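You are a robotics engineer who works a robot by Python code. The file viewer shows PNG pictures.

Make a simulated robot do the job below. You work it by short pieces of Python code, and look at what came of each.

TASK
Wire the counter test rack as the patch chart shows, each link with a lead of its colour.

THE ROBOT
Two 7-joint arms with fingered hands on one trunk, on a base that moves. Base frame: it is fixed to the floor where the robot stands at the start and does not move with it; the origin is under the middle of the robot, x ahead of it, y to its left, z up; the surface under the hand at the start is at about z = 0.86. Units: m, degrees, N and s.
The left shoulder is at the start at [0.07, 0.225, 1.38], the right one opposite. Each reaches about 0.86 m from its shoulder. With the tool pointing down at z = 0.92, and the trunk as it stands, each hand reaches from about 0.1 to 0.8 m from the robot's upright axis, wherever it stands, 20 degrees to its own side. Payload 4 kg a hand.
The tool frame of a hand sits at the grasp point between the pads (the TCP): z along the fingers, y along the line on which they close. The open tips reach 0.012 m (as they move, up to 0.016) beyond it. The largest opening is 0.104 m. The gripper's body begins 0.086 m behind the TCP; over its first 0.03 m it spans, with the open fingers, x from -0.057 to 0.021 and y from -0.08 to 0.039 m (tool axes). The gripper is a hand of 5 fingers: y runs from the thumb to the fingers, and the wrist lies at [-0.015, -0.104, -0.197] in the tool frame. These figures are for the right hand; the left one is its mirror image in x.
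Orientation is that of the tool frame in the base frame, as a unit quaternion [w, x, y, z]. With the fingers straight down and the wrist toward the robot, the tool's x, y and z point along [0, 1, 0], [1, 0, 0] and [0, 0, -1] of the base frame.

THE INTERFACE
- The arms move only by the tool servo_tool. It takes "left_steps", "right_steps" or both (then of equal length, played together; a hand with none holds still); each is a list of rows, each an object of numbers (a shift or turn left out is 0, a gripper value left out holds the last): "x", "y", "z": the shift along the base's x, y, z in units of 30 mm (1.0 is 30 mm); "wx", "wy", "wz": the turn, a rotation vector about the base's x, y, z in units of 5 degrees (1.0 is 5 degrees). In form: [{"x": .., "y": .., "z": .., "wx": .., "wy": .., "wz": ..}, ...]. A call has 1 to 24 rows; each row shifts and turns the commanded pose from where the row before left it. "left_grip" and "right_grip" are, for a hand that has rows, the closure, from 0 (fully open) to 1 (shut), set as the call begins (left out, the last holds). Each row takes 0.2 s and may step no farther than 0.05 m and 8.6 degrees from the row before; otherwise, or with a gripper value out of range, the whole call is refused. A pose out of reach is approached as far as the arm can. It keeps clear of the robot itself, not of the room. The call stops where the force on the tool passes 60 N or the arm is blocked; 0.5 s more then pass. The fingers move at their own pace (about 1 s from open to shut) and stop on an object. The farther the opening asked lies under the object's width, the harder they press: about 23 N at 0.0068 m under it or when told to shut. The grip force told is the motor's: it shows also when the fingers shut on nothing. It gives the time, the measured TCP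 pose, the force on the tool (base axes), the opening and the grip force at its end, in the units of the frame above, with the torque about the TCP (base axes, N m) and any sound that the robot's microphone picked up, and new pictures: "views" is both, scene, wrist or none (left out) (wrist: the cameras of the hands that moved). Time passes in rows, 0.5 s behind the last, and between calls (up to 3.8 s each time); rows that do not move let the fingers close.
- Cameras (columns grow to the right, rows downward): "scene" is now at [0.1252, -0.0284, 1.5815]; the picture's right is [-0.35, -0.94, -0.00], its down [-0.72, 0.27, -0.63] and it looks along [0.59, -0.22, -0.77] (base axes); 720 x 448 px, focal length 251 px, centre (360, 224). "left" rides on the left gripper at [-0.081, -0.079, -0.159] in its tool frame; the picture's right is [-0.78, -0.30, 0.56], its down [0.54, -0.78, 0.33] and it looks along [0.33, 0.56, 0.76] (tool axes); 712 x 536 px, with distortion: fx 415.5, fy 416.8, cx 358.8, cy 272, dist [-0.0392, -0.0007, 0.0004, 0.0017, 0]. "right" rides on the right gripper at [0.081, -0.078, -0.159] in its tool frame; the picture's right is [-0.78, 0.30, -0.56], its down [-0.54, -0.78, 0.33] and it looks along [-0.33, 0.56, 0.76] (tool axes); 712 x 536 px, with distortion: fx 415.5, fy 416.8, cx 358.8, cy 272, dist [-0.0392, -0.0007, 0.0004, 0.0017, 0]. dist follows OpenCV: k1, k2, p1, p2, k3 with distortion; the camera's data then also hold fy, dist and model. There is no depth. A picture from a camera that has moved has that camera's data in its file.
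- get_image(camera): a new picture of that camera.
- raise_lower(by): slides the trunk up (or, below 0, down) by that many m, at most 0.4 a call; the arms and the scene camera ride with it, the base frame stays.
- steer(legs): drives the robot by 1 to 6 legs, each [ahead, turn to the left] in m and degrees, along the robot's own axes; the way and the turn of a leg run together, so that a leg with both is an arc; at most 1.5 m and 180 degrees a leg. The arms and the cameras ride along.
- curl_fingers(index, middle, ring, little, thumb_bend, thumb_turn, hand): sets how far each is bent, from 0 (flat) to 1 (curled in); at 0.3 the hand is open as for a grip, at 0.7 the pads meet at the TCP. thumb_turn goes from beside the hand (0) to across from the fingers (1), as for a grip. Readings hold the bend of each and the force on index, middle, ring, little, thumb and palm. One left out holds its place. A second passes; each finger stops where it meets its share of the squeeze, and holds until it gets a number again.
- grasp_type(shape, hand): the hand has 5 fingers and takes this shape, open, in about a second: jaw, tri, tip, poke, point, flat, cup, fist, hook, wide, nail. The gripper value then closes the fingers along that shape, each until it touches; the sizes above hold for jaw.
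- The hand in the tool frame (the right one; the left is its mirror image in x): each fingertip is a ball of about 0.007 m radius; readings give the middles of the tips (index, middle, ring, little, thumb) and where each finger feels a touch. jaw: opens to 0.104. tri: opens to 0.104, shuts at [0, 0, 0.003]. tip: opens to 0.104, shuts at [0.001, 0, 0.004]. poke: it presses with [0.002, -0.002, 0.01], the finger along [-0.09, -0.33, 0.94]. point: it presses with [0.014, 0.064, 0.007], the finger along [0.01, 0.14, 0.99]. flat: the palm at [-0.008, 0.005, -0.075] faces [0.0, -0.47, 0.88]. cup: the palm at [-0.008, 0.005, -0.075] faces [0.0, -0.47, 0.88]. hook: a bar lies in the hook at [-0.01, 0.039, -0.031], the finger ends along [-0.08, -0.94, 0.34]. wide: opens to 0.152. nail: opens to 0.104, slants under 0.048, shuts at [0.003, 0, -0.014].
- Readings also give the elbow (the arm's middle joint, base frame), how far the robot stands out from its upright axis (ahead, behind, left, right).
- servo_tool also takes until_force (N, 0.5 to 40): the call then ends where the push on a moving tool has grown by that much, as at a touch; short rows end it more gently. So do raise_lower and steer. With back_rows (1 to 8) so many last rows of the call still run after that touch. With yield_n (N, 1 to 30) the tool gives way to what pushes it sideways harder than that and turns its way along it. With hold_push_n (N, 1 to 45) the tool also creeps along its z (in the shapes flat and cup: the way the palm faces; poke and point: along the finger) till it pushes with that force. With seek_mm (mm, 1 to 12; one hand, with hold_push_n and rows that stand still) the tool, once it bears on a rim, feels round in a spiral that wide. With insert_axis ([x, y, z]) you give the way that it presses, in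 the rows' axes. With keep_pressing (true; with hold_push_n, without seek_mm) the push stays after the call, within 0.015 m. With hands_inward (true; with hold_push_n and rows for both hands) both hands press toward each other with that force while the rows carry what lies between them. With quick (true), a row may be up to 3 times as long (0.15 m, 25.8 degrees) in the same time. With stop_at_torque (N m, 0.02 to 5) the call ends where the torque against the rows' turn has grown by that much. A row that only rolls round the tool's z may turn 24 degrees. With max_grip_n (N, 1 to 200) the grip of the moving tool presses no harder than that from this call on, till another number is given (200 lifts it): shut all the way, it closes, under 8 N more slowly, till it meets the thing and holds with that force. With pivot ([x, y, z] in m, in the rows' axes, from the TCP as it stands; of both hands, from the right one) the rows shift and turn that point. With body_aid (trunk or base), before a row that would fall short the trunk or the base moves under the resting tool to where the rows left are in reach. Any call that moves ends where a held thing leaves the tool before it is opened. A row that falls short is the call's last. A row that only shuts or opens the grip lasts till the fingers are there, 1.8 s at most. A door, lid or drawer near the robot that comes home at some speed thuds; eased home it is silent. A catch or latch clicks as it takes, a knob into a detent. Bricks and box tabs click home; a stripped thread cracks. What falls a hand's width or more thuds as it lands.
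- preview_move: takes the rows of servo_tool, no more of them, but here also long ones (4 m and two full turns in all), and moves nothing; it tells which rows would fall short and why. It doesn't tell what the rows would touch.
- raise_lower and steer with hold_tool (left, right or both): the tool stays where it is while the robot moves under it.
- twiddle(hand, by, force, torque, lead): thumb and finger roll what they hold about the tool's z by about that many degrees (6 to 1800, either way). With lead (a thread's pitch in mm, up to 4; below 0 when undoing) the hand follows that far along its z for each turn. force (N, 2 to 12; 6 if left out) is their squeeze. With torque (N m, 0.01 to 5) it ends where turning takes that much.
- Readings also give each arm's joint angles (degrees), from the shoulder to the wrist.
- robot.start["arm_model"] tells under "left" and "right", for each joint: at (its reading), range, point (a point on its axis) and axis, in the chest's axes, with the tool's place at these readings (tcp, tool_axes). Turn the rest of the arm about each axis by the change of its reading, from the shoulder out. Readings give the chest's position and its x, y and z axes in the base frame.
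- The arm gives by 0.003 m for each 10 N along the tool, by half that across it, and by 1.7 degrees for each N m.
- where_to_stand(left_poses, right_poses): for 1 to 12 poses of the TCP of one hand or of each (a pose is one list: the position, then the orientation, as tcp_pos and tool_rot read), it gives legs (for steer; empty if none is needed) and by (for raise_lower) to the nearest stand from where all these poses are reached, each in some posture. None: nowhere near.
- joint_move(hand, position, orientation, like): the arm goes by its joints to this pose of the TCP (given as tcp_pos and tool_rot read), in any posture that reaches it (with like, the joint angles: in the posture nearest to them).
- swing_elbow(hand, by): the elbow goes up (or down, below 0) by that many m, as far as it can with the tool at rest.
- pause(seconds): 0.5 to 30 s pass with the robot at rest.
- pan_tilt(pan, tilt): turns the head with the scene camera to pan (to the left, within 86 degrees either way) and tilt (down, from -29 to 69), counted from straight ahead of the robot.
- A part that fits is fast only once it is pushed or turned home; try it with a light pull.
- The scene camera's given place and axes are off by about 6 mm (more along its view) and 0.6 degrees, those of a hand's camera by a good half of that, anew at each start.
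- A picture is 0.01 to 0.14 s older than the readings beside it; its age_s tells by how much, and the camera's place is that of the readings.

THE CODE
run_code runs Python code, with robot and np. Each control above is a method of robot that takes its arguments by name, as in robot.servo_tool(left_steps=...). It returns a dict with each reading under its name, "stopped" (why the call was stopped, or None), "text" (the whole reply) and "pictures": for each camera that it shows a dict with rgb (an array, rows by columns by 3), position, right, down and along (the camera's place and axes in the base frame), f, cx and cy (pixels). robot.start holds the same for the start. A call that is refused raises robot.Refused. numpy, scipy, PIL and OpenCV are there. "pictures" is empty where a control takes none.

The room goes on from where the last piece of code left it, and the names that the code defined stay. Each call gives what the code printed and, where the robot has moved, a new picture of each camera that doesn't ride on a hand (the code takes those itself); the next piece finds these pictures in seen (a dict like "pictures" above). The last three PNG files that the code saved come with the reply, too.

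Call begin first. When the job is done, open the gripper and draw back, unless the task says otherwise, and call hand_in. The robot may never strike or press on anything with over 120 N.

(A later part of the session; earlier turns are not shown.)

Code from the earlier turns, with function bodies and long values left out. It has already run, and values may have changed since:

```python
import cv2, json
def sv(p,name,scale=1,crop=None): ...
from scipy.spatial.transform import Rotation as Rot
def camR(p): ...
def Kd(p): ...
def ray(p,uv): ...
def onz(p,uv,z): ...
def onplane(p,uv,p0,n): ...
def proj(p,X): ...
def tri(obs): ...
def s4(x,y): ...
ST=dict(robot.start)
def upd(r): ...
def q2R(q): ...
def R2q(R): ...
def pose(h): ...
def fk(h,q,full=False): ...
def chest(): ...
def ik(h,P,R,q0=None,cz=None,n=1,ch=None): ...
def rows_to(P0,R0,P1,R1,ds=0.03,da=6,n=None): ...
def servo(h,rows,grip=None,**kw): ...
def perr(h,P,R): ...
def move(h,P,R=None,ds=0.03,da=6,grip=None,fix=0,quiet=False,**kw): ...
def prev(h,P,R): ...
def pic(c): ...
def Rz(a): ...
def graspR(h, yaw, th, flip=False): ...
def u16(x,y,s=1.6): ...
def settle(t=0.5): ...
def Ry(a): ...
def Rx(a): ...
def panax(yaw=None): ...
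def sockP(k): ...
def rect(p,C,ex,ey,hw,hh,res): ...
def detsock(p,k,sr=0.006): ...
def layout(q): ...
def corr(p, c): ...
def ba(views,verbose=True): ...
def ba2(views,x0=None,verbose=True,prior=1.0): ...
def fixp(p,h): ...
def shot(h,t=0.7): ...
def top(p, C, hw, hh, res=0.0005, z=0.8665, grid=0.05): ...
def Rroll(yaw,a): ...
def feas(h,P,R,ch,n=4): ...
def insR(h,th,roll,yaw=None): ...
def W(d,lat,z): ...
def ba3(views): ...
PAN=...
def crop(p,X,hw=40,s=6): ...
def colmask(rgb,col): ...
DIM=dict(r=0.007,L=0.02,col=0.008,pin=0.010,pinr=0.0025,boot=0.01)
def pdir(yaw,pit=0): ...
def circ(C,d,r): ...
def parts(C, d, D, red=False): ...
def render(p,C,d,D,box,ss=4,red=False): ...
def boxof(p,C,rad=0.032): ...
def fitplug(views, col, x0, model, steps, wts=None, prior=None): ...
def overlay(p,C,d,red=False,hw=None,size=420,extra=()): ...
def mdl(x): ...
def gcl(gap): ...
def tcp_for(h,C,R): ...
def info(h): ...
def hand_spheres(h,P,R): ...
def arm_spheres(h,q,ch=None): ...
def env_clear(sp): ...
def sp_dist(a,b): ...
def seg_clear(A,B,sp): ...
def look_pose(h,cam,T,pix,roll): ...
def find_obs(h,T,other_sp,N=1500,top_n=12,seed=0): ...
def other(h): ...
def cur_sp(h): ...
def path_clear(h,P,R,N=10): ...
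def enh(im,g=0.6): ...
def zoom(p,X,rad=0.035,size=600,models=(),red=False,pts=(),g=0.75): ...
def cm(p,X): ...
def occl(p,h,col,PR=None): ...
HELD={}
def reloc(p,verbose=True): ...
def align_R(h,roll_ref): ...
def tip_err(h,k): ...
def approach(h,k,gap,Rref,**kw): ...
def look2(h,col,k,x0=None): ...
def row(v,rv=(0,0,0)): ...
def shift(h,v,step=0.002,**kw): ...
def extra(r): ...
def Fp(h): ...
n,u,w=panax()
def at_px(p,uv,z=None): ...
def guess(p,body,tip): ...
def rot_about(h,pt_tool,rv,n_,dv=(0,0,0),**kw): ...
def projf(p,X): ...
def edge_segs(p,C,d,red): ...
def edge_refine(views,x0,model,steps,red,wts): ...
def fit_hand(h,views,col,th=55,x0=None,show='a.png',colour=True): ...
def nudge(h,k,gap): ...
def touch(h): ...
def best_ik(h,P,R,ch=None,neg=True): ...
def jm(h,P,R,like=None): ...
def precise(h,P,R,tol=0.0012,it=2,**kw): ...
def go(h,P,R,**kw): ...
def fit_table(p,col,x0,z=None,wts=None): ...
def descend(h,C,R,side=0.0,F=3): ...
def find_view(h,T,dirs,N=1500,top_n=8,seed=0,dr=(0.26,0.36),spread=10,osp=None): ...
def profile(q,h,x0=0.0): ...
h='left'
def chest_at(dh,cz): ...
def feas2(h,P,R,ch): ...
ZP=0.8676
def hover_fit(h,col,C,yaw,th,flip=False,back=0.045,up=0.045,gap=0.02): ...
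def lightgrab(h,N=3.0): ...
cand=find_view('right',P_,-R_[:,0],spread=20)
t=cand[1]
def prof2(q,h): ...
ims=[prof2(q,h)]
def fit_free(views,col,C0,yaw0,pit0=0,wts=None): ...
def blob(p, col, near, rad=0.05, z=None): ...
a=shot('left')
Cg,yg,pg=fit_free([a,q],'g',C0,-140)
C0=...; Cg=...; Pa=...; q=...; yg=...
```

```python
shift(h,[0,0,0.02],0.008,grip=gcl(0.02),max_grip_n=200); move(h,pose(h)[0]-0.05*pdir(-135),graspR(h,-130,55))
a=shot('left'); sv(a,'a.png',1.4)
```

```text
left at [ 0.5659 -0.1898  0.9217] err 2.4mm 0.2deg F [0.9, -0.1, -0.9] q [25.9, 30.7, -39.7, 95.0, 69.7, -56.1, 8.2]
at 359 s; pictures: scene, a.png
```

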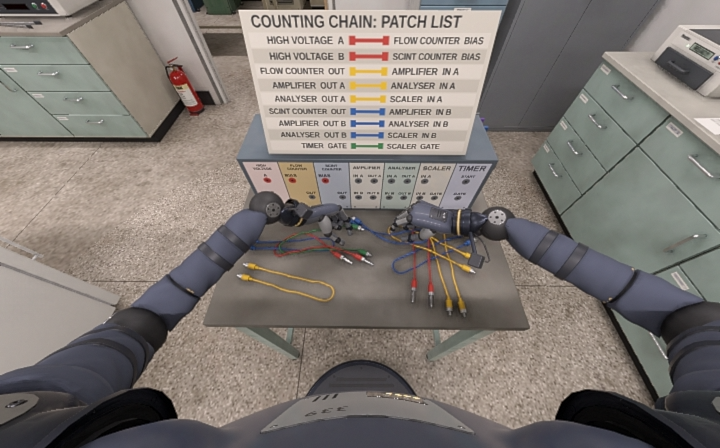

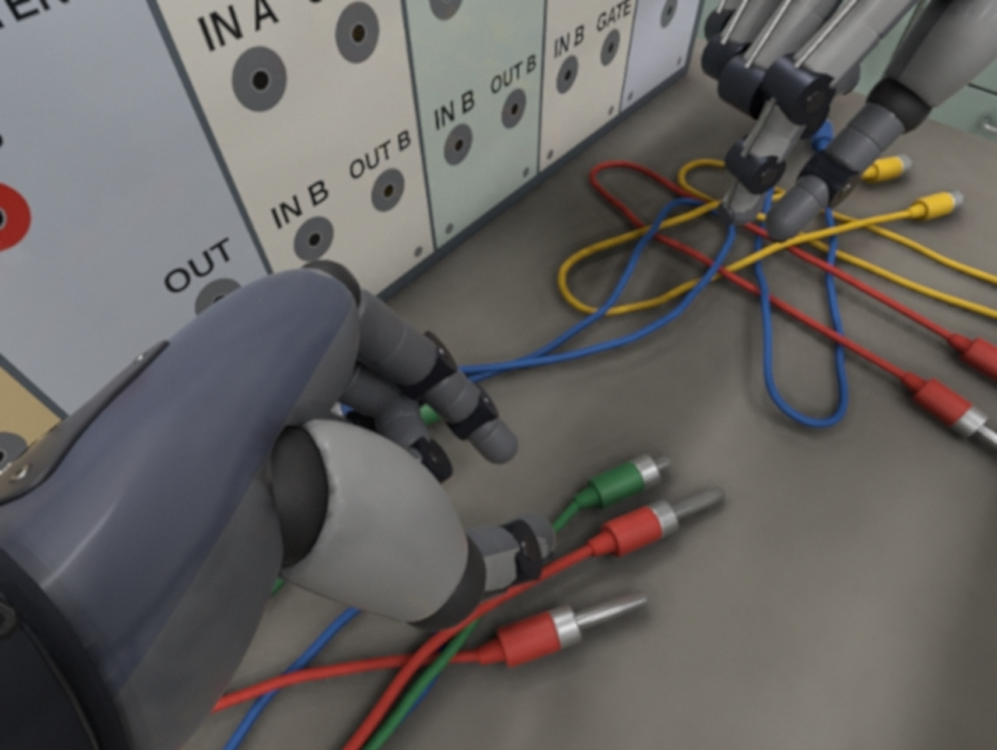

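```python
C,yaw,_=fit_table(a,'r',guess(a,u16(632,531,1.4),u16(724,494,1.4))); print(C,yaw)
R=graspR(h,yaw,55); servo(h,[{}]*2,grip=gcl(0.018))
descend(h,C,R,side=0.0)
def press(h,F=7):
    for i in range(4):
        f=ST[h+'_mean force'][2]
        if f>F-1.5: break
        servo(h,[row([0,0,-min(0.002,(F-f)/3300)])]+[{}]*3)
    print('press',ST[h+'_mean force'],pose(h)[0],touch(h))
press(h,8)
servo(h,[{}]*5,grip=1.0,max_grip_n=5); settle(); info(h)
shift(h,[0,0,0.03],0.006); settle(); info(h)
q=shot('right'); a=shot('left'); fit_hand(h,[a,q],'r',show='b.png'); ims=[prof2(q,h)]
sv(np.hstack(ims),'a.png')
```

```text
[ 0.5264 -0.222   0.8676] -124.60779431372517
STOP: stopped in row 4 (left hand): the force on the tool changed by as much as was asked; the commanded pose now lies on the row's line, as far along as the tool got
down: off [-7.5 -0.8 -6.4] dz 9.6 [-0.68, 0.86, 1.84]  [[0.0047, 0.0227, 0.0056], -, -, -, -]
press [-0.08, 1.47, 4.37] [ 0.5283 -0.2217  0.872 ]  [-, -, -, -, [0.005, -0.0189, 0.012]]
left P [ 0.528  -0.2221  0.8718] gap 0.0084 grip 5.1 F [0.13, 0.71, 3.83] T [-0.03, 0.04, -0.05] ff [5.9, 0.0, 0.0, 0.0, 7.9, 0.0] tips [-0.0015, 0.0121, 0.0047] [-0.0016, -0.0121, 0.0021] ['left_touch: [[-0.0006, 0.0079, 0.0059], -, -, -, [0.0009, -0.0099, 0.006]]']
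left P [ 0.5275 -0.2225  0.9003] gap 0.0068 grip 2.5 F [0.2, 0.01, 0.01] T [0.0, 0.01, 0.0] ff [3.2, 0.0, 0.0, 0.0, 3.1, 0.1] tips [-0.0003, 0.0129, 0.0048] [-0.0005, -0.0131, 0.0023] ['left_touch: [[-0.0014, 0.0073, 0.0047], -, -, -, [-0.0004, -0.0058, 0.0038]]']
held: C [1.2778 0.7365 4.481 ] below pinch 2.1 theta 52.6 side -0.9
at 374 s; pictures: scene, b.png, a.png
```

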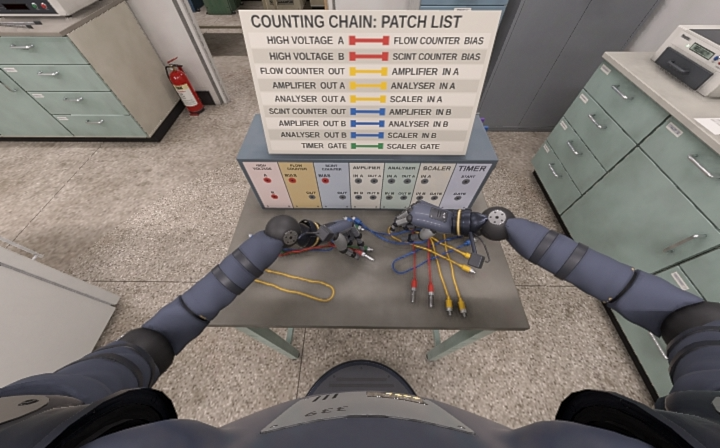

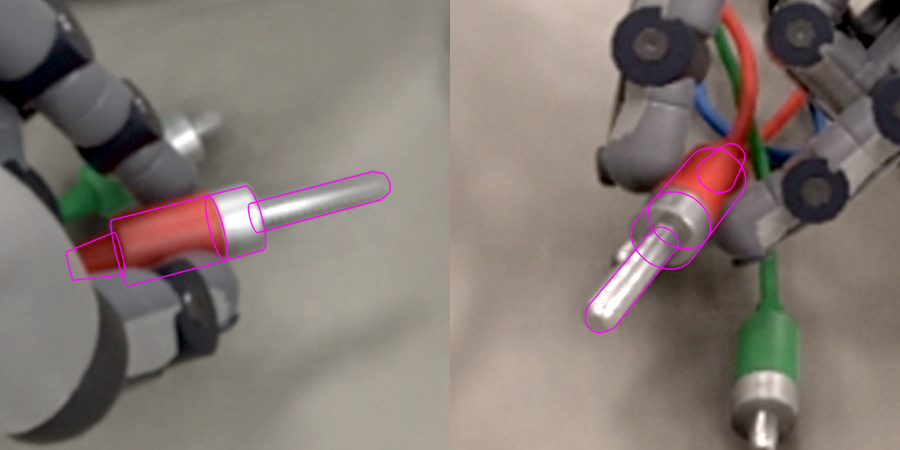

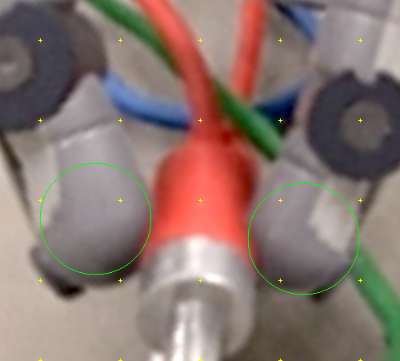

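```python
ims=[]
for N in (8,12,17,200):
    servo(h,[{}]*5,grip=1.0,max_grip_n=N); settle(1.0); print(N); info(h)
    q=fixp(pic('right'),'right'); a=fixp(pic('left'),'left'); x=fit_hand(h,[a,q],'r',x0=HELD[h]['x'],show=None,colour=False); ims.append(prof2(q,h))
    if ST[h+'_finger_force']<0.7*min(N,22): break
sv(np.hstack(ims),'a.png')
```

```text
8
left P [ 0.5274 -0.2226  0.9003] gap 0.0089 grip 3.9 F [-0.07, -0.03, -0.06] T [0.01, 0.0, 0.01] ff [3.9, 0.0, 0.0, 0.1, 3.9, 0.1] tips [-0.0007, 0.0123, 0.0046] [-0.0007, -0.0115, 0.0028] ['left_touch: [[-0.0006, 0.0076, 0.0041], -, -, -, [-0.0012, -0.0055, 0.0028]]']
held: C [1.5143 1.2385 5.5802] below pinch 3.0 theta 59.8 side 0.1
at 377 s; pictures: scene, a.png
```

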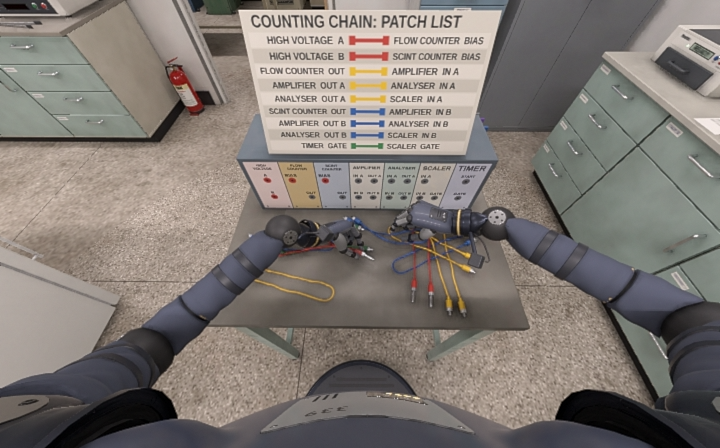

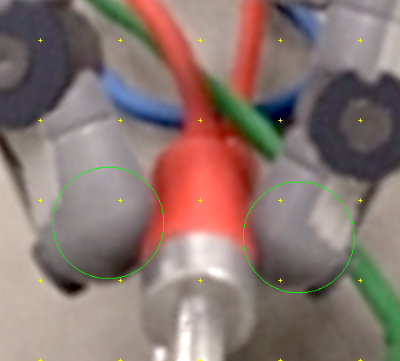

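```python
ims=[]
for N in (12,17,200):
    r=servo(h,[{}]*5,grip=1.0,max_grip_n=N); print(N,extra(r),ST[h+'_finger_force']); settle(1.0); info(h)
    q=fixp(pic('right'),'right'); a=fixp(pic('left'),'left'); x=fit_hand(h,[a,q],'r',x0=HELD[h]['x'],show='b.png',colour=False); ims.append(prof2(q,h))
sv(np.hstack(ims),'a.png')
```

```text
12 [] 5.1
left P [ 0.5274 -0.2226  0.9003] gap 0.0077 grip 5.2 F [-0.15, 0.08, 0.16] T [0.0, 0.0, -0.03] ff [5.7, 0.1, 0.1, 0.0, 5.7, 0.1] tips [-0.0016, 0.0122, 0.0038] [-0.0009, -0.0136, 0.0033] ['left_touch: [[-0.0012, 0.0071, 0.0038], -, -, -, [-0.0007, -0.0067, 0.0039]]']
held: C [1.6156 0.1604 4.9549] below pinch 2.6 theta 55.9 side 1.6
17 [] 7.7
left P [ 0.5274 -0.2226  0.9003] gap 0.0092 grip 7.5 F [0.27, -0.18, -0.34] T [0.02, 0.0, 0.0] ff [8.0, 0.0, 0.1, 0.0, 7.9, 0.1] tips [-0.0016, 0.0122, 0.0038] [-0.0005, -0.0119, 0.0035] ['left_touch: [[0.0002, 0.007, 0.0037], -, -, -, [0.0, -0.0058, 0.0035]]']
held: C [2.824  1.1098 7.4297] below pinch 5.3 theta 60.8 side -0.5
200 [] 9.9
left P [ 0.5274 -0.2226  0.9003] gap 0.0082 grip 10.6 F [0.05, 0.12, -0.08] T [0.04, 0.04, -0.02] ff [9.4, 0.1, 0.0, 0.1, 9.5, 0.0] tips [-0.0016, 0.0122, 0.0038] [-0.0005, -0.0119, 0.0035] ['left_touch: [[-0.0011, 0.0076, 0.0046], -, -, -, [-0.0007, -0.0069, 0.0035]]']
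held: C [2.2929 0.6853 7.0834] below pinch 4.7 theta 59.4 side 1.0
at 383 s; pictures: scene, b.png, a.png
```

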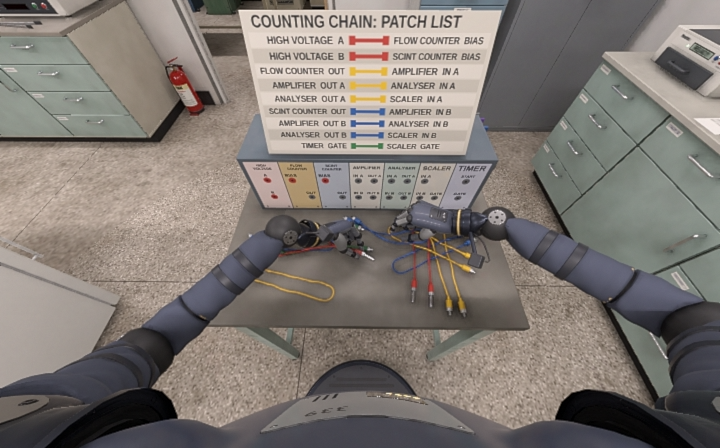

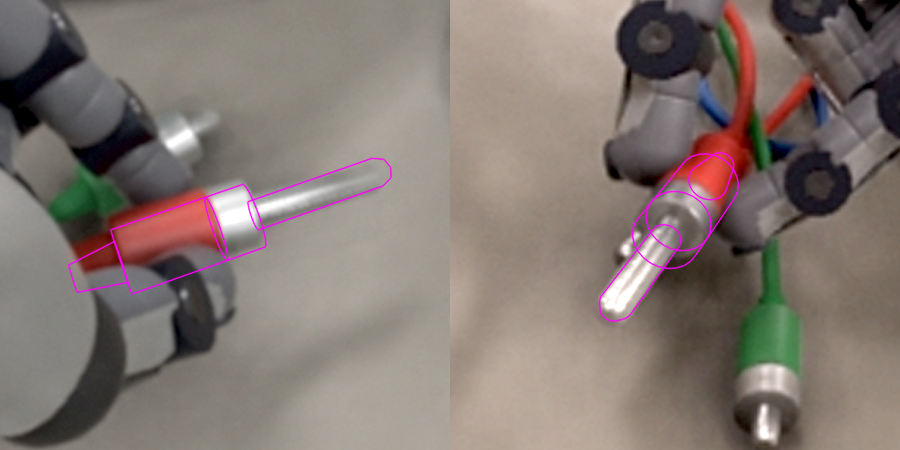

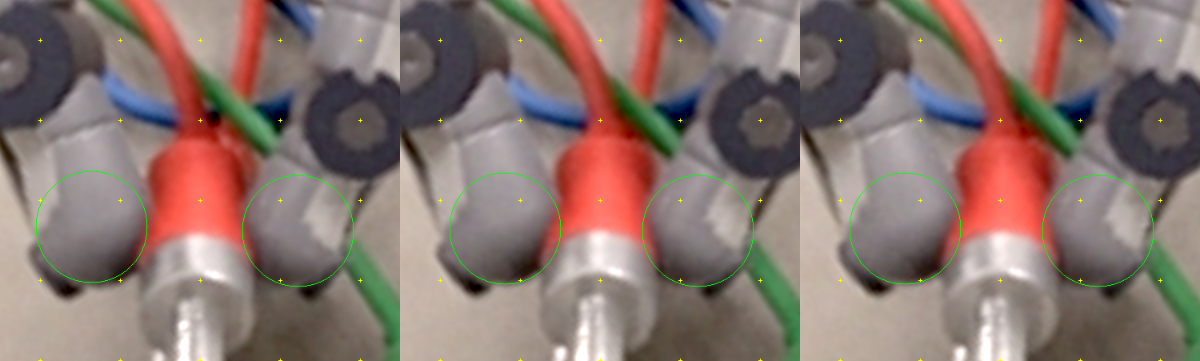

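```python
go('right',W(0.2,0.1,1.03),graspR('right',90,70))
k='HVB'; Ri=insR(h,55,15)
go(h,W(0.17,-0.22,0.94),graspR(h,-90,55),ds=0.015,da=4); info(h)
go(h,W(0.10,-0.346,0.935),Ri,ds=0.015,da=4); info(h)
def obs_cands(h,k,Ri,d=0.025,**kw):
    n=panax()[0]; T=sockP(k)-d*n; e,qr=ik(h,T,Ri)[0]
    osp=arm_spheres(h,qr)+cur_sp(h)[1:]
    cand=find_obs(other(h),T,osp,**kw)
    for t in cand: print(np.round(t[0],2),t[1],np.round(t[3:7],2),np.round(t[7]),path_clear(other(h),t[1],t[2]),prev(other(h),t[1],t[2])[:21])
    return cand
cand=obs_cands(h,k,Ri,0.045,top_n=8)
a=shot(h); sv(a,'a.png')
```

```text
right at [ 0.4749 -0.4061  1.0291] err 1.5mm 0.3deg F [0.1, 0.0, -0.2] q [38.6, 70.8, -55.8, 135.2, 45.8, -54.3, 66.6]
left at [ 0.5484 -0.0914  0.9414] err 2.3mm 0.2deg F [0.2, -0.5, -0.1] q [-2.2, 36.7, -19.7, 122.4, 30.6, -54.1, 54.4]
left P [ 0.5484 -0.0914  0.9414] gap 0.0085 grip 10.5 F [0.05, 0.12, -0.08] T [-0.01, 0.0, -0.04] ff [9.9, 0.1, 0.0, 0.1, 10.0, 0.0] tips [-0.0016, 0.0122, 0.0038] [-0.0005, -0.0119, 0.0035] ['left_touch: [[-0.0006, 0.0067, 0.0041], -, -, -, [-0.0008, -0.0073, 0.0028]]']
left at [0.6322 0.0233 0.9342] err 1.5mm 0.4deg F [0.5, -0.6, 0.1] q [6.5, 11.9, -12.5, 113.1, -17.5, -94.1, 114.5]
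left P [0.6322 0.0233 0.9342] gap 0.0085 grip 10.3 F [0.05, 0.12, -0.08] T [-0.01, 0.01, 0.05] ff [9.8, 0.1, 0.1, 0.1, 9.8, 0.1] tips [-0.001, 0.0119, 0.004] [-0.0016, -0.0122, 0.0025] ['left_touch: [[-0.0014, 0.0068, 0.0044], -, -, -, [-0.0015, -0.0073, 0.0041]]']
3.88 [ 0.5933 -0.0986  0.9794] [   0.32    8.64    5.39 -117.66] [ 53.  20. -80.  77. -49.  41. -17.] (np.float64(-0.013), np.float64(0.067)) every row is in reach
4.13 [ 0.5882 -0.1203  1.0085] [   0.34    7.13    7.36 -114.24] [ 51.  23. -75.  79. -45.  48. -20.] (np.float64(-0.018), np.float64(0.077)) every row is in reach
4.58 [ 0.56   -0.0973  0.949 ] [   0.35   23.3     2.74 -119.37] [  59.   24. -100.   95.  -83.    7.   30.] (np.float64(0.04), np.float64(0.069)) every row is in reach
4.6 [ 0.5611 -0.1125  0.9963] [   0.34   11.19   10.98 -115.64] [ 59.  24. -85.  86. -52.  43.  -5.] (np.float64(0.01), np.float64(0.068)) every row is in reach
4.61 [ 0.644  -0.1513  1.0092] [  0.33  25.78   3.48 -54.23] [ 32.  21. -57.  85. -29.  21.  10.] (np.float64(0.04), np.float64(0.099)) every row is in reach
4.69 [ 0.5789 -0.1543  1.0107] [   0.38   13.15    5.53 -114.37] [ 43.  31. -72.  92. -49.  32. -18.] (np.float64(0.047), np.float64(0.093)) every row is in reach
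4.75 [ 0.5756 -0.1544  1.0086] [  0.38  17.83   3.36 -77.79] [ 43.  28. -69.  83. -34.  48.   5.] (np.float64(0.043), np.float64(0.088)) every row is in reach
4.92 [ 0.5525 -0.1518  1.0207] [   0.38   12.84    8.63 -112.36] [ 49.  32. -75.  93. -49.  42. -13.] (np.float64(0.008), np.float64(0.087)) every row is in reach
at 393 s; pictures: scene, a.png
```

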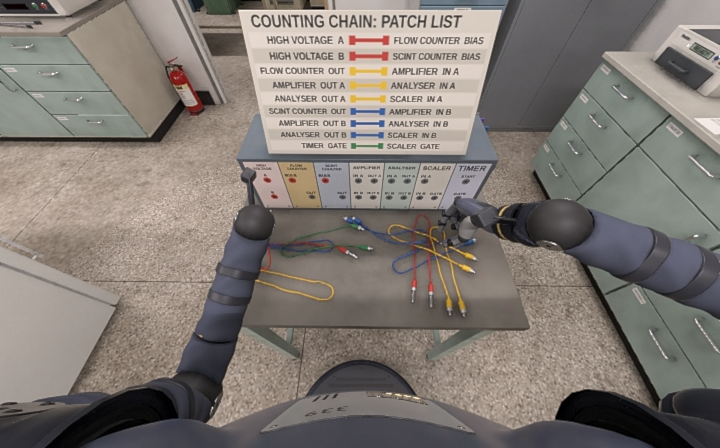

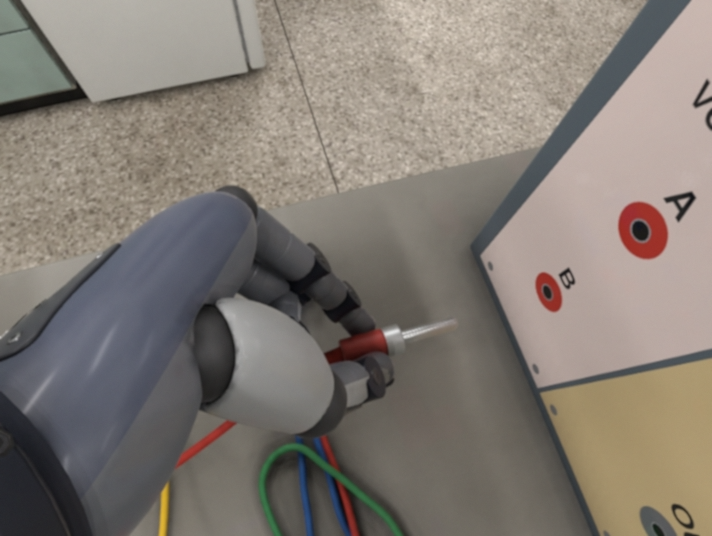

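```python
t=cand[6]; go('right',t[1]+0.1*u+[0,0,0.04],t[2]); go('right',t[1],t[2]); OBR=(t[1]-sockP(k),t[2])
q=reloc(shot('right')); a=reloc(shot('left')); fit_hand(h,[a,q],'r',th=58,show='b.png'); sv(q,'a.png')
```

```text
right at [ 0.5622 -0.2528  1.0492] err 0.9mm 0.3deg F [0.1, 0.0, 0.4] q [42.7, 42.1, -62.7, 90.9, -30.5, 54.8, 8.1]
right at [ 0.5733 -0.1553  1.0105] err 3.1mm 0.4deg F [-0.2, 0.5, 0.5] q [42.1, 27.7, -66.8, 83.0, -35.1, 48.2, 6.0]
right reloc 4 [ 0.5 -0.5 -0.7] [-0.02  0.01 -0.03] res 0.08
left reloc 2 [-0.4 -1.1 -0.7] [-0.03  0.02 -0.02] res 0.03
held: C [ 1.1946 -1.239   3.6597] below pinch 1.4 theta 51.3 side 1.1
at 402 s; pictures: scene, b.png, a.png
```

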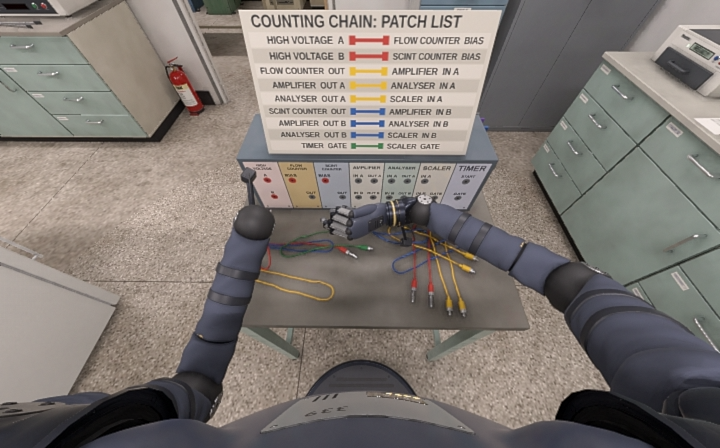

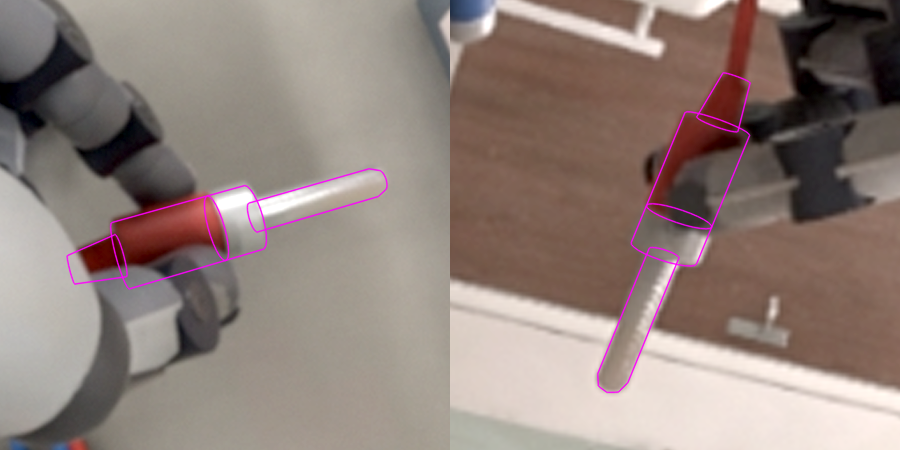

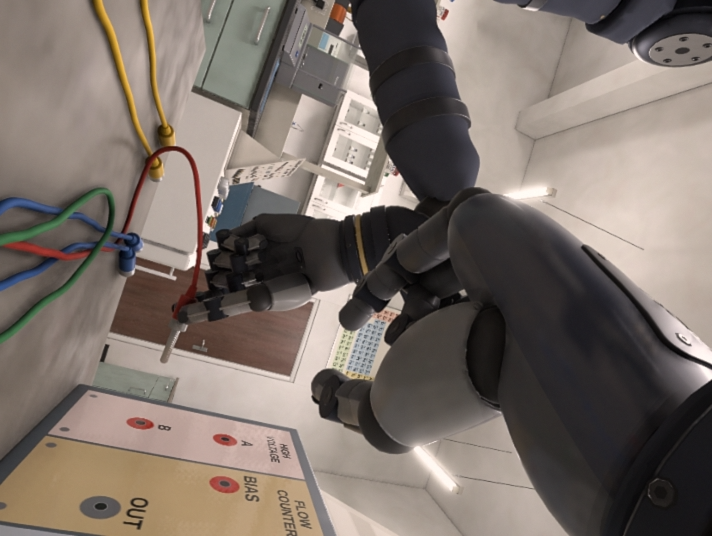

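```python
def look2(h,col,k,x0=None,colour=False):
    settle(0.5); a=reloc(fixp(pic(h),h)); b=reloc(fixp(pic(other(h)),other(h)))
    fit_hand(h,[a,b],col,x0=HELD[h]['x'] if x0 is None else x0,show=None,colour=colour); e,an=tip_err(h,k); print('tip in/right/up mm',np.round(e,1),'angle right/up',np.round(an,1))
    P,R=pose(h); red=col=='r'; T=P+R@HELD[h]['tip']; n=panax()[0]
    sv(np.hstack([zoom(p,T-n*(0.025 if red else 0.012),rad=0.05 if red else 0.036,size=450,models=[(P+R@HELD[h]['C'],R@HELD[h]['d'])],red=red,pts=[sockP(k)])[0] for p in (a,b)]),'a.png')
    return a,b
approach(h,k,0.005,Ri,ds=0.01); a,b=look2(h,'r',k)
```

```text
left at [0.6788 0.0171 0.9253] err 3.3mm 0.3deg F [0.4, -0.4, 0.7] q [11.9, 13.8, -15.9, 104.1, -16.5, -87.2, 120.3]
left reloc 3 [-0.9 -0.4  0.1] [-0.01  0.02 -0.01] res 0.03
right reloc 4 [ 0.5 -0.4 -0.7] [-0.03  0.01 -0.04] res 0.08
held: C [ 0.9614 -0.2931  2.4678] below pinch 0.4 theta 51.5 side 1.2
tip in/right/up mm [-4.2 -0.9  2.5] angle right/up [-0.2  0.6]
at 406 s; pictures: scene, a.png
```

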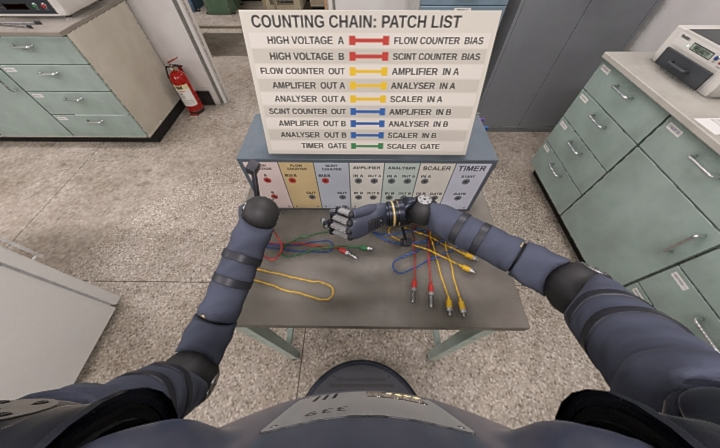

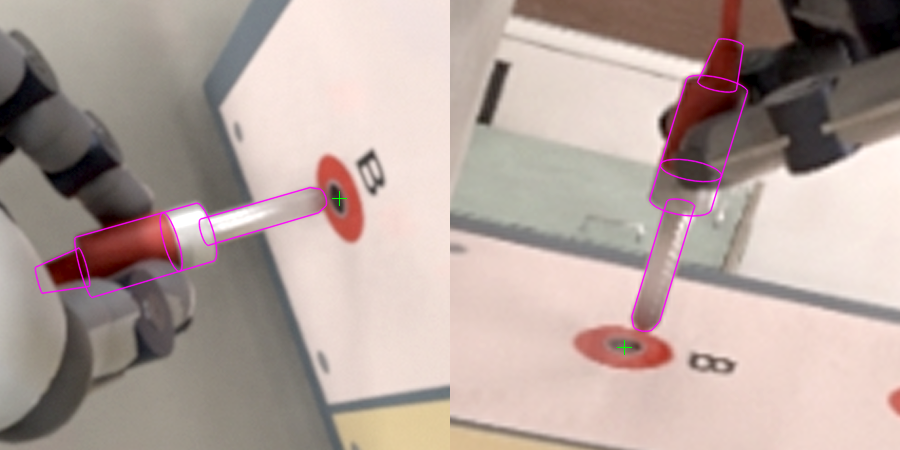

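```python
def align(h,col,k,gap=0.002,tol=0.8,it=4):
    for i in range(it):
        e,an=tip_err(h,k)
        if np.hypot(e[1],e[2])<tol and i>0: break
        nudge(h,k,gap); a,b=look2(h,col,k)
    return np.hypot(*tip_err(h,k)[0][1:])
def stepin(h,k,Fmax,step=0.001,N=20,depth=99):
    n=panax()[0]
    for i in range(N):
        r=servo(h,[row(step*n)]+[{}]*3)
        F=Fp(h); e=tip_err(h,k)[0]; print(i,np.round(e,1),F,ST[h+'_finger_force'],touch(h),extra(r))
        if F[0]<-Fmax or r['stopped'] or e[0]>depth: break
    return r
if align(h,'r',k)<1.2:
    stepin(h,k,4,0.0015,24,31); a,b=look2(h,'r',k)
```

```text
left reloc 3 [-0.6 -1.1 -1.9] [-0.02  0.02 -0.02] res 0.03
right reloc 4 [ 0.5 -0.4 -0.7] [-0.02  0.   -0.04] res 0.09
held: C [ 2.0776 -1.0906  4.5643] below pinch 2.7 theta 51.8 side 2.3
tip in/right/up mm [-2.1 -1.   0.3] angle right/up [-1.3  0.6]
left reloc 3 [-0.8 -0.2 -0.6] [-0.01  0.04  0.02] res 0.08
right reloc 4 [ 0.5 -0.4 -0.8] [-0.02  0.   -0.04] res 0.10
held: C [1.1178 0.3328 3.59  ] below pinch 1.3 theta 52.3 side 0.6
tip in/right/up mm [-2.   1.   0.2] angle right/up [0.4 1.6]
left reloc 3 [-0.3 -0.7  0.4] [-0.02  0.   -0.01] res 0.02
right reloc 4 [ 0.5 -0.4 -0.7] [-0.02  0.   -0.05] res 0.09
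held: C [ 0.6797 -1.1782  2.6818] below pinch 0.4 theta 51.7 side 2.1
tip in/right/up mm [-2.7 -0.4 -0.5] angle right/up [-1.1  0.6]
0 [-2.5 -1.5  1.9] [0.  0.2 0.2] 11.0  [[-0.0008, 0.0071, 0.0039], -, -, -, [-0.0007, -0.0069, 0.0038]] []
1 [ 0.4 -1.4  2.2] [ 0.1  0.2 -0.2] 10.3  [[-0.001, 0.0068, 0.0045], -, -, -, [-0.0006, -0.0069, 0.0047]] []
2 [ 2.2 -0.3  0.4] [ 0.   0.4 -0.2] 10.4  [[-0.0008, 0.006, 0.0039], -, -, -, [-0.0012, -0.0067, 0.0037]] []
3 [ 3.2 -0.8  0.6] [-0.3 -0.1 -0.2] 10.4  [[-0.0016, 0.007, 0.0047], -, -, -, [-0.0007, -0.0069, 0.0043]] []
4 [5.5 0.2 0.8] [-0.1  0.   0.2] 10.1  [[-0.0016, 0.007, 0.004], -, -, -, [-0.0014, -0.0077, 0.004]] []
5 [ 6. -1.  1.] [-0.5  0.8  0.4] 10.0  [[-0.0003, 0.0071, 0.0042], -, -, -, [-0.0009, -0.0065, 0.0041]] []
6 [ 6.7 -2.5  0.4] [-0.1  1.1 -0.2] 10.2  [[-0.0017, 0.0068, 0.0042], -, -, -, [-0.0014, -0.0072, 0.0038]] []
7 [ 9.2 -0.8  0.2] [-0.5  0.6  0. ] 10.6  [[-0.0014, 0.0074, 0.0036], -, -, -, [-0.0008, -0.0072, 0.0036]] []
8 [10.7 -1.7  0.1] [-1.9  0.9  0.3] 10.1  [[-0.001, 0.0074, 0.0044], -, -, -, [-0.0008, -0.007, 0.0043]] []
9 [12.2 -1.2  1.1] [-2.5  0.1 -0.2] 22.2  [[-0.002, 0.0069, 0.0037], -, -, -, [-0.0015, -0.0074, 0.004]] []
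10 [12.8 -0.9 -0. ] [-3.7  0.4  0. ] 22.9  [[-0.0005, 0.0073, 0.0037], -, -, -, [-0.001, -0.0069, 0.0033]] []
11 [15.6 -0.6  1. ] [-3.8  0.5  0.2] 23.5  [[-0.0012, 0.0066, 0.0038], -, -, -, [-0.0014, -0.007, 0.0045]] []
12 [15.6 -0.9  1.5] [-2.9  0.4 -0.2] 22.8  [[-0.0015, 0.0069, 0.0037], -, -, -, [-0.0014, -0.007, 0.0046]] []
13 [18.2 -0.8  1.3] [-3.7  0.4  0.2] 22.8  [[-0.0012, 0.0078, 0.0043], -, -, -, [-0.0014, -0.0068, 0.0035]] []
14 [18.6 -1.4  1. ] [-5.3  0.7  0.5] 22.9  [[-0.001, 0.0067, 0.0041], -, -, -, [-0.0007, -0.0062, 0.0037]] []
left reloc 2 [-0.2 -0.6 -0.2] [-0.06  0.   -0.01] res 0.09
right reloc 4 [ 0.3 -0.5 -0.8] [-0.02  0.02 -0.05] res 0.06
held: C [ 1.9519 -1.4412  2.682 ] below pinch 1.1 theta 51.8 side 5.6
tip in/right/up mm [17.6 -3.9 -0.4] angle right/up [-4.5 -0.3]
at 423 s; pictures: scene, a.png
```

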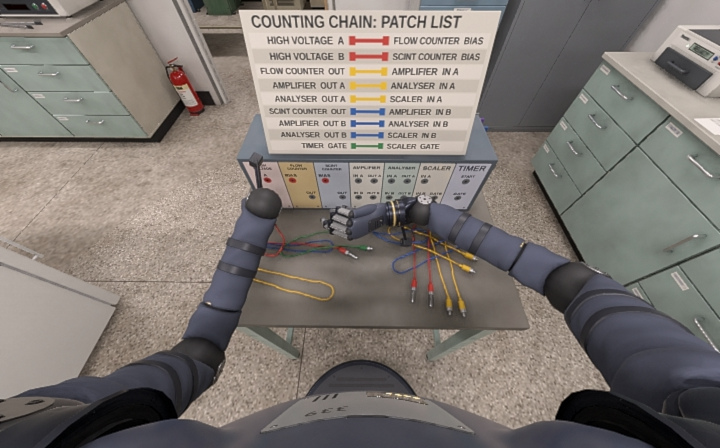

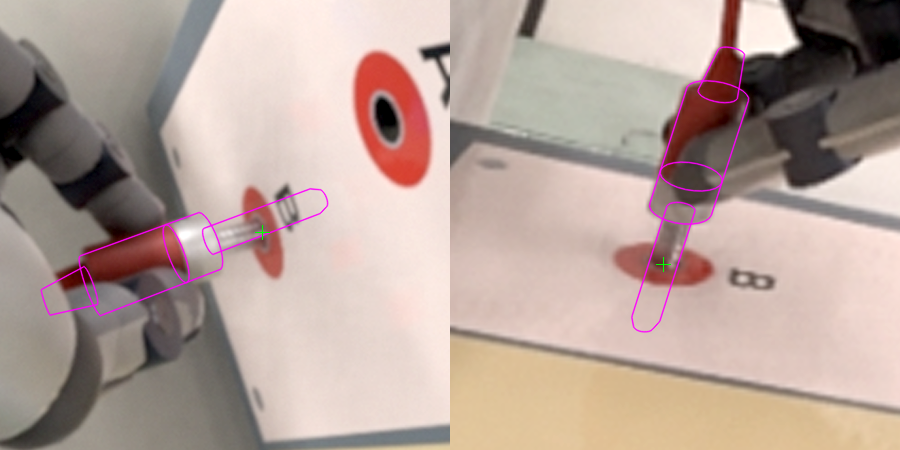

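```python
def setheld(h,x,col):
    s=1 if h=='right' else -1; a,b=np.radians(x[3:5]); dt=np.array([s*np.sin(a)*np.cos(b),np.sin(b),np.cos(a)*np.cos(b)]); Ct=np.array(x[:3])
    HELD[h]=dict(C=Ct,d=dt,x=np.array(x),col=col,tip=Ct+dt*(0.048 if col=='r' else 0.028))
setheld(h,[0.0011,-0.0006,0.0034,51.8,1.4],'r')
stepin(h,k,16,0.0015,16,33)
def view2(h,k,name='a.png',rad=0.04):
    settle(0.5); vs=[reloc(fixp(pic(c),c),False) for c in (h,other(h))]; n=panax()[0]
    sv(np.hstack([zoom(p,sockP(k)-0.015*n,rad=rad,size=450,pts=[sockP(k)-0.018*n])[0] for p in vs]),name); return vs
vs=view2(h,k)
```

```text
0 [19.3 -1.4  0.4] [-6.7  0.6  0.6] 23.0  [[-0.0009, 0.0072, 0.0041], -, -, -, [0.0004, -0.0071, 0.0045]] []
1 [20.4 -0.9  0.2] [-8.   0.8  1.1] 23.3  [[-0.0007, 0.0072, 0.0043], -, -, -, [0.0002, -0.0067, 0.0039]] []
2 [19.4 -1.1  0.8] [-9.5  0.8  0.6] 23.7  [[-0.0011, 0.0066, 0.004], -, -, -, [0.0006, -0.0072, 0.0034]] []
3 [22.1 -0.9  1.1] [-11.8   1.6   0.1] 23.0  [[-0.0013, 0.0068, 0.0036], -, -, -, [0.0003, -0.0054, 0.004]] []
4 [22.2 -0.7  0.6] [-12.9   0.9   0.6] 22.9  [[-0.0012, 0.0071, 0.0034], -, -, -, [0.0004, -0.0066, 0.0037]] []
5 [24.7 -0.3  1.1] [-10.4   1.    1.3] 22.3  [[-0.0011, 0.007, 0.0042], -, -, -, [-0.0014, -0.0065, 0.0024]] []
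6 [27.3 -0.7  1. ] [-9.9  2.   0.2] 22.7  [[-0.0018, 0.0077, 0.0039], -, -, -, [-0.0012, -0.0065, 0.0036]] []
7 [27.1 -1.   1.5] [-10.4   2.7   1.1] 23.1  [[-0.0009, 0.0071, 0.0038], -, -, -, [-0.0014, -0.006, 0.0027]] []
8 [29.  -0.6  0.3] [-10.5   2.9   1.2] 23.5  [[-0.0012, 0.007, 0.0038], -, -, -, [-0.002, -0.0055, 0.0033]] []
9 [32.6 -0.6  0.9] [-10.2   2.5   1.9] 23.4  [[-0.0015, 0.0068, 0.0038], -, -, -, [-0.0012, -0.0065, 0.0027]] ['heard: snap']
10 [32.6 -0.9  0.9] [-10.8   2.4   1.6] 23.4  [[-0.0008, 0.0064, 0.0037], -, -, -, [-0.0012, -0.0057, 0.0039]] []
11 [32.9 -0.9  0.8] [-12.8   2.1   2. ] 23.1  [[-0.0005, 0.0067, 0.0039], -, -, -, [-0.0005, -0.0063, 0.0034]] []
12 [31.9 -0.8  1.2] [-14.7   2.6   2.2] 23.0  [[-0.0005, 0.0072, 0.0035], -, -, -, [0.0007, -0.0059, 0.0032]] []
13 [32.6 -1.4  1.6] [-16.2   2.4   1.7] 22.5  [[-0.0006, 0.0074, 0.0041], -, -, -, [0.0013, -0.0073, 0.0027]] []
at 436 s; pictures: scene, a.png
```

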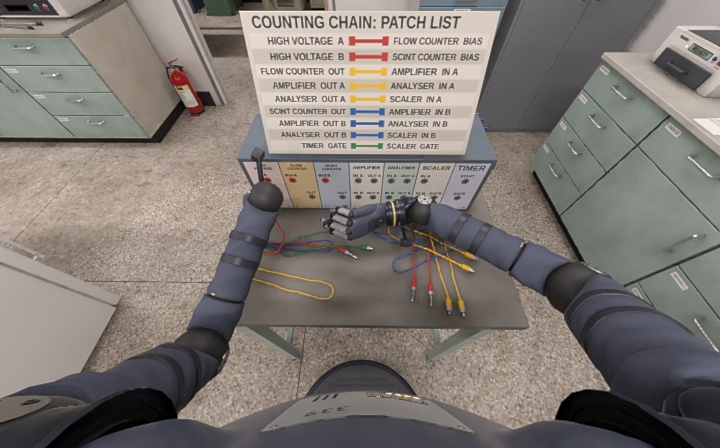

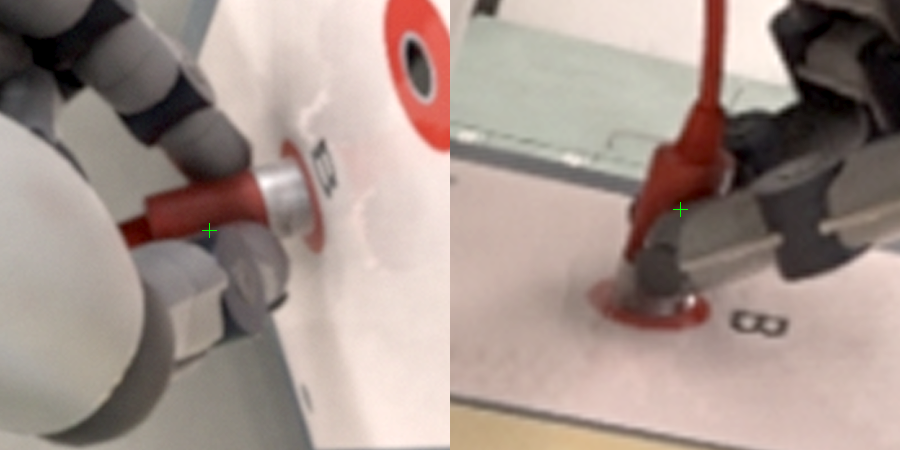

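```python
def release(h,k,pull=2.0):
    n=panax()[0]
    for i in range(8):
        f=Fp(h)[0]
        if f>pull: break
        servo(h,[row(-n*min(0.003,max(0.001,(pull+0.5-f)/2500)))]+[{}]*3)
    print('pull test',Fp(h),np.round(tip_err(h,k)[0],1))
    servo(h,[row(n*0.001)]+[{}]*2)
    servo(h,[{}]*4,grip=gcl(0.023))
    P,R=pose(h); shift(h,-R[:,2]*0.03,0.006); shift(h,-0.04*n+[0,0,0.01],0.015)
release(h,k); vs=view2(h,k)
```

```text
pull test [2.2 0.2 2.8] [30.5 -0.5  1.4]
at 447 s; pictures: scene, a.png
```

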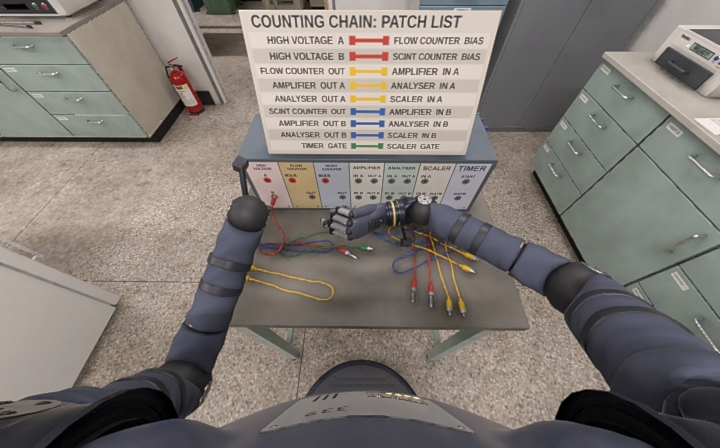

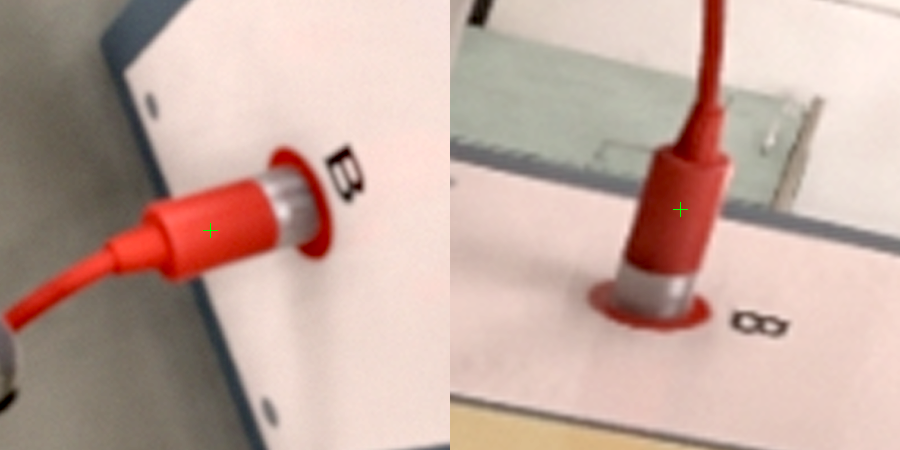

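```python
DONE={'HVB':'r'}
go('right',W(0.18,0.0,1.08),pose('right')[1])
go('left',W(0.2,-0.40,1.06),graspR('left',-80,75))
PARK={'left':(W(0.2,-0.40,1.06),graspR('left',-80,75)),'right':(W(0.2,0.26,1.06),graspR('right',65,75))}
jm('right',W(0.18,0.0,1.06),graspR('right',75,75),like=[25,35,-40,125,20,-85,60])
a=shot('left'); b=shot('right')
sv(np.hstack([a['rgb'],b['rgb']]),'a.png',1.2)
```

```text
right at [ 0.5054 -0.3102  1.0785] err 2.6mm 0.2deg F [0.2, -0.2, 0.1] q [36.7, 56.1, -57.3, 103.2, -26.1, 56.5, 7.2]
left at [0.5436 0.0896 1.0575] err 3.2mm 0.3deg F [0.1, 1.2, 0.5] q [-9.1, 60.3, 9.4, 135.6, 45.7, -77.1, 57.6]
right jm None [ 0.5066 -0.3099  1.0604] [37.8, 32.4, -48.8, 134.5, 24.4, -100.8, 76.2]
at 457 s; pictures: scene, a.png
```

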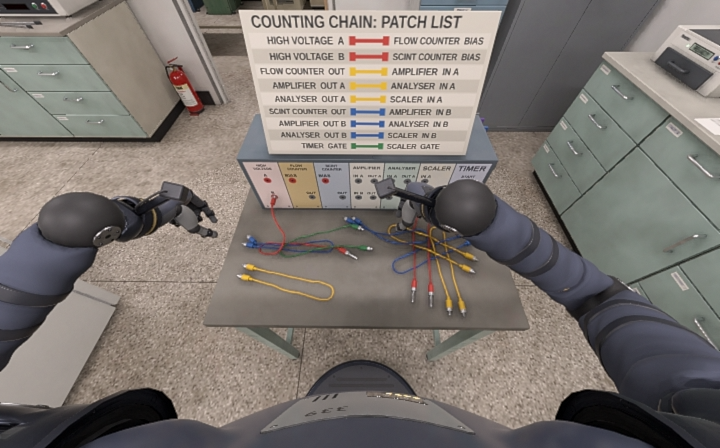

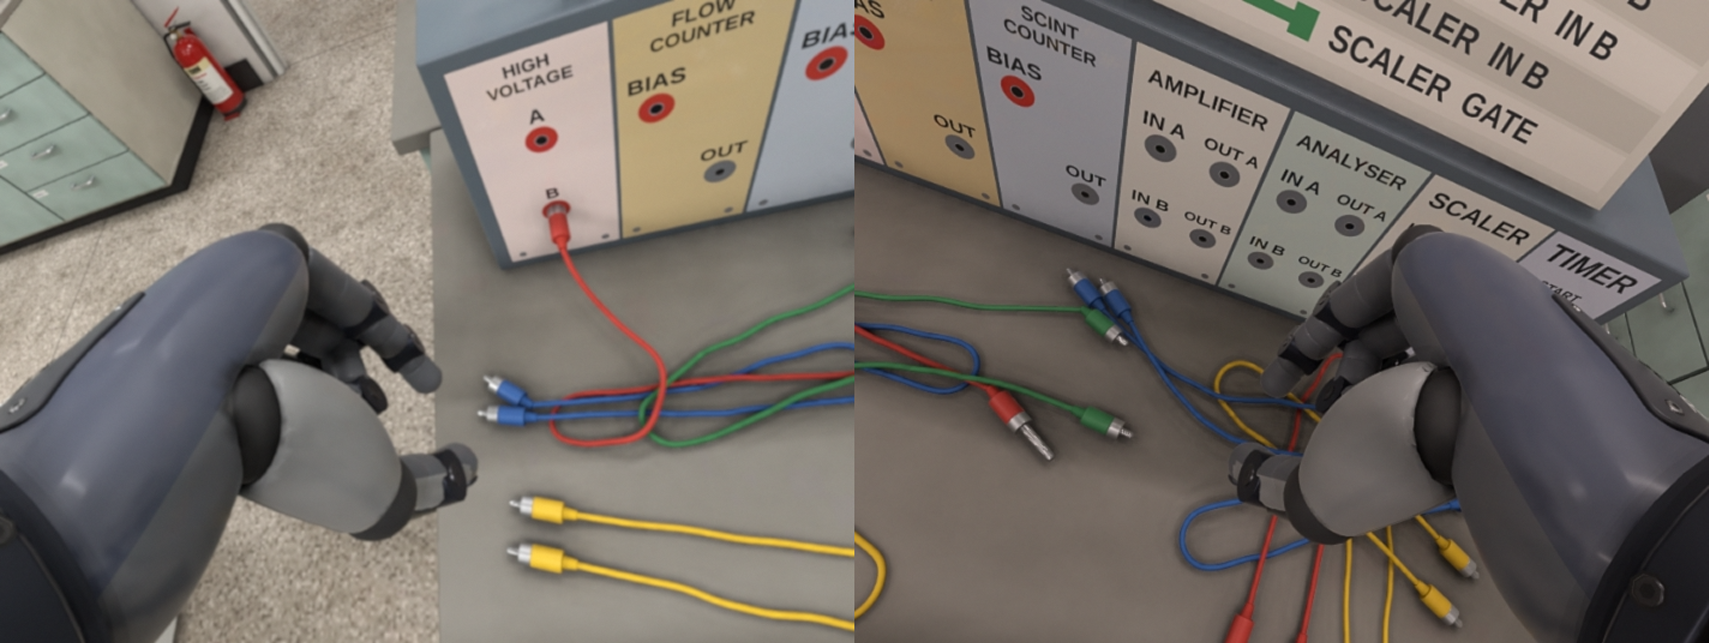

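```python
Cb,yb,_=fit_table(b,'g',guess(b,u16(1096-854,421,1.2),u16(1132-854,435,1.2))); print(Cb,yb)
Ca,ya,_=fit_table(b,'g',guess(b,u16(1102-854,323,1.2),u16(1127-854,345,1.2))); print(Ca,ya)
for C_,y_ in((Cb,yb),(Ca,ya)):
    for dz in (0,0.06):
        print(best_ik('right',C_+[0,0,dz],graspR('right',y_,47,True)))
def insF(h,th,roll,yaw=None):
    yaw=PAN['yaw'] if yaw is None else yaw
    return Rroll(yaw,roll if h=='right' else -roll)@graspR(h,yaw,th,True)
for k in ('TG','ScG','AnIB','SO'):
    for roll in (0,-20): print(k,roll,best_ik('right',sockP(k)-0.02*n,insF('right',47,roll)))
```

```text
[ 0.5549 -0.2412  0.8676] -105.37172955323143
[ 0.631  -0.2256  0.8676] -119.10237827457605
(np.float64(9.13068578050752), array([  28.8323,  -13.3664,  -59.3618,   64.5671,  -34.6921, -105.8693,   43.6542]))
(np.float64(3.0000003166877747), array([  28.8574,  -13.9974,  -55.5152,   74.3301,  -39.4419, -112.    ,   34.1491]))
(None, None)
(None, None)
TG 0 (np.float64(58.509063331862734), array([  22.3366,   46.4266,  -27.7367,   85.4909,   87.6419,  -45.335 , -105.3462]))
TG -20 (np.float64(50.86323136060544), array([ 46.3544,  55.9862, -66.0326,  93.1368,  64.5827, -37.042 , -75.5017]))
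ScG 0 (np.float64(53.483246855079315), array([ 24.3047,  41.4781, -32.7513,  90.5168,  74.6724, -42.9417, -92.1027]))
ScG -20 (np.float64(48.20802492227661), array([ 45.8481,  48.1251, -65.1844,  95.792 ,  51.6823, -42.7959, -63.2723]))
AnIB 0 (np.float64(51.65334526060323), array([ 46.7637,  37.6618, -70.0063,  92.3467,  50.7267, -28.9003, -50.0623]))
AnIB -20 (np.float64(50.87317922232995), array([ 48.9627,  30.3542, -69.5085,  93.1268,  36.1875, -52.0783, -47.5591]))
SO 0 (np.float64(41.7409500260145), array([ 67.5005,  18.741 , -99.806 ,  83.313 ,  25.1433, -26.2255,  -2.0051]))
SO -20 (np.float64(32.77850304512366), array([ 54.5773,   9.7785, -76.9215,  79.3223,  29.3836, -55.406 , -36.9291]))
at 457 s; pictures: none, as the robot has not moved
```

```python
def pickR(h,yaw,th,flip=False,lean=3):
    R=graspR(h,yaw,th,flip); ax=np.cross(R[:,1],[0,0,-1.]); return Rot.from_rotvec(ax/np.linalg.norm(ax)*np.radians(lean)).as_matrix()@R
def hover_fit(h,col,C,yaw,th,flip=False,gap=0.02,show=True,lean=3):
    R=pickR(h,yaw,th,flip,lean); back,up=(0.0,0.055) if flip else (0.045,0.045)
    go(h,tcp_for(h,C,R)+[0,0,up]-back*pdir(yaw),R,grip=gcl(gap),max_grip_n=200); p=shot(h)
    C,yaw,_=fit_table(p,col,[C[0],C[1],yaw]); print('plug',C,yaw)
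    if show: sv(np.hstack([p['rgb'],overlay(p,C,pdir(yaw),red=col=='r',size=536)]),'a.png')
    return C,yaw,p
go('left',W(0.2,-0.52,1.08),graspR('left',-70,75)); PARK['left']=(W(0.2,-0.52,1.08),graspR('left',-70,75))
h='right'; R=pickR(h,yb,47,True)
P1=W(0.2,-0.06,1.0); print(path_clear(h,P1,graspR(h,yb,70,True)))
go(h,P1,graspR(h,yb,70,True))
print(path_clear(h,Cb+[0,0,0.06],R))
C,yaw,p=hover_fit(h,'g',Cb,yb,47,True)
```

```text
left at [0.556  0.2094 1.0799] err 1.9mm 0.3deg F [-0.1, -0.5, -0.4] q [-21.9, 57.5, 34.8, 125.6, 54.4, -77.1, 46.1]
(np.float64(0.121), np.float64(0.206))
right at [ 0.4978 -0.2464  1.0001] err 2.4mm 0.2deg F [0.2, 0.0, 0.4] q [74.2, 8.6, -98.0, 111.1, 41.6, -115.5, 99.4]
(np.float64(0.047), np.float64(0.204))
right at [ 0.5531 -0.2376  0.9266] err 3.3mm 0.1deg F [0.9, 0.2, 0.5] q [68.8, -8.2, -106.3, 73.3, 38.9, -112.3, 77.9]
plug [ 0.5545 -0.24    0.8676] -105.2859220174015
at 463 s; pictures: scene, a.png
```

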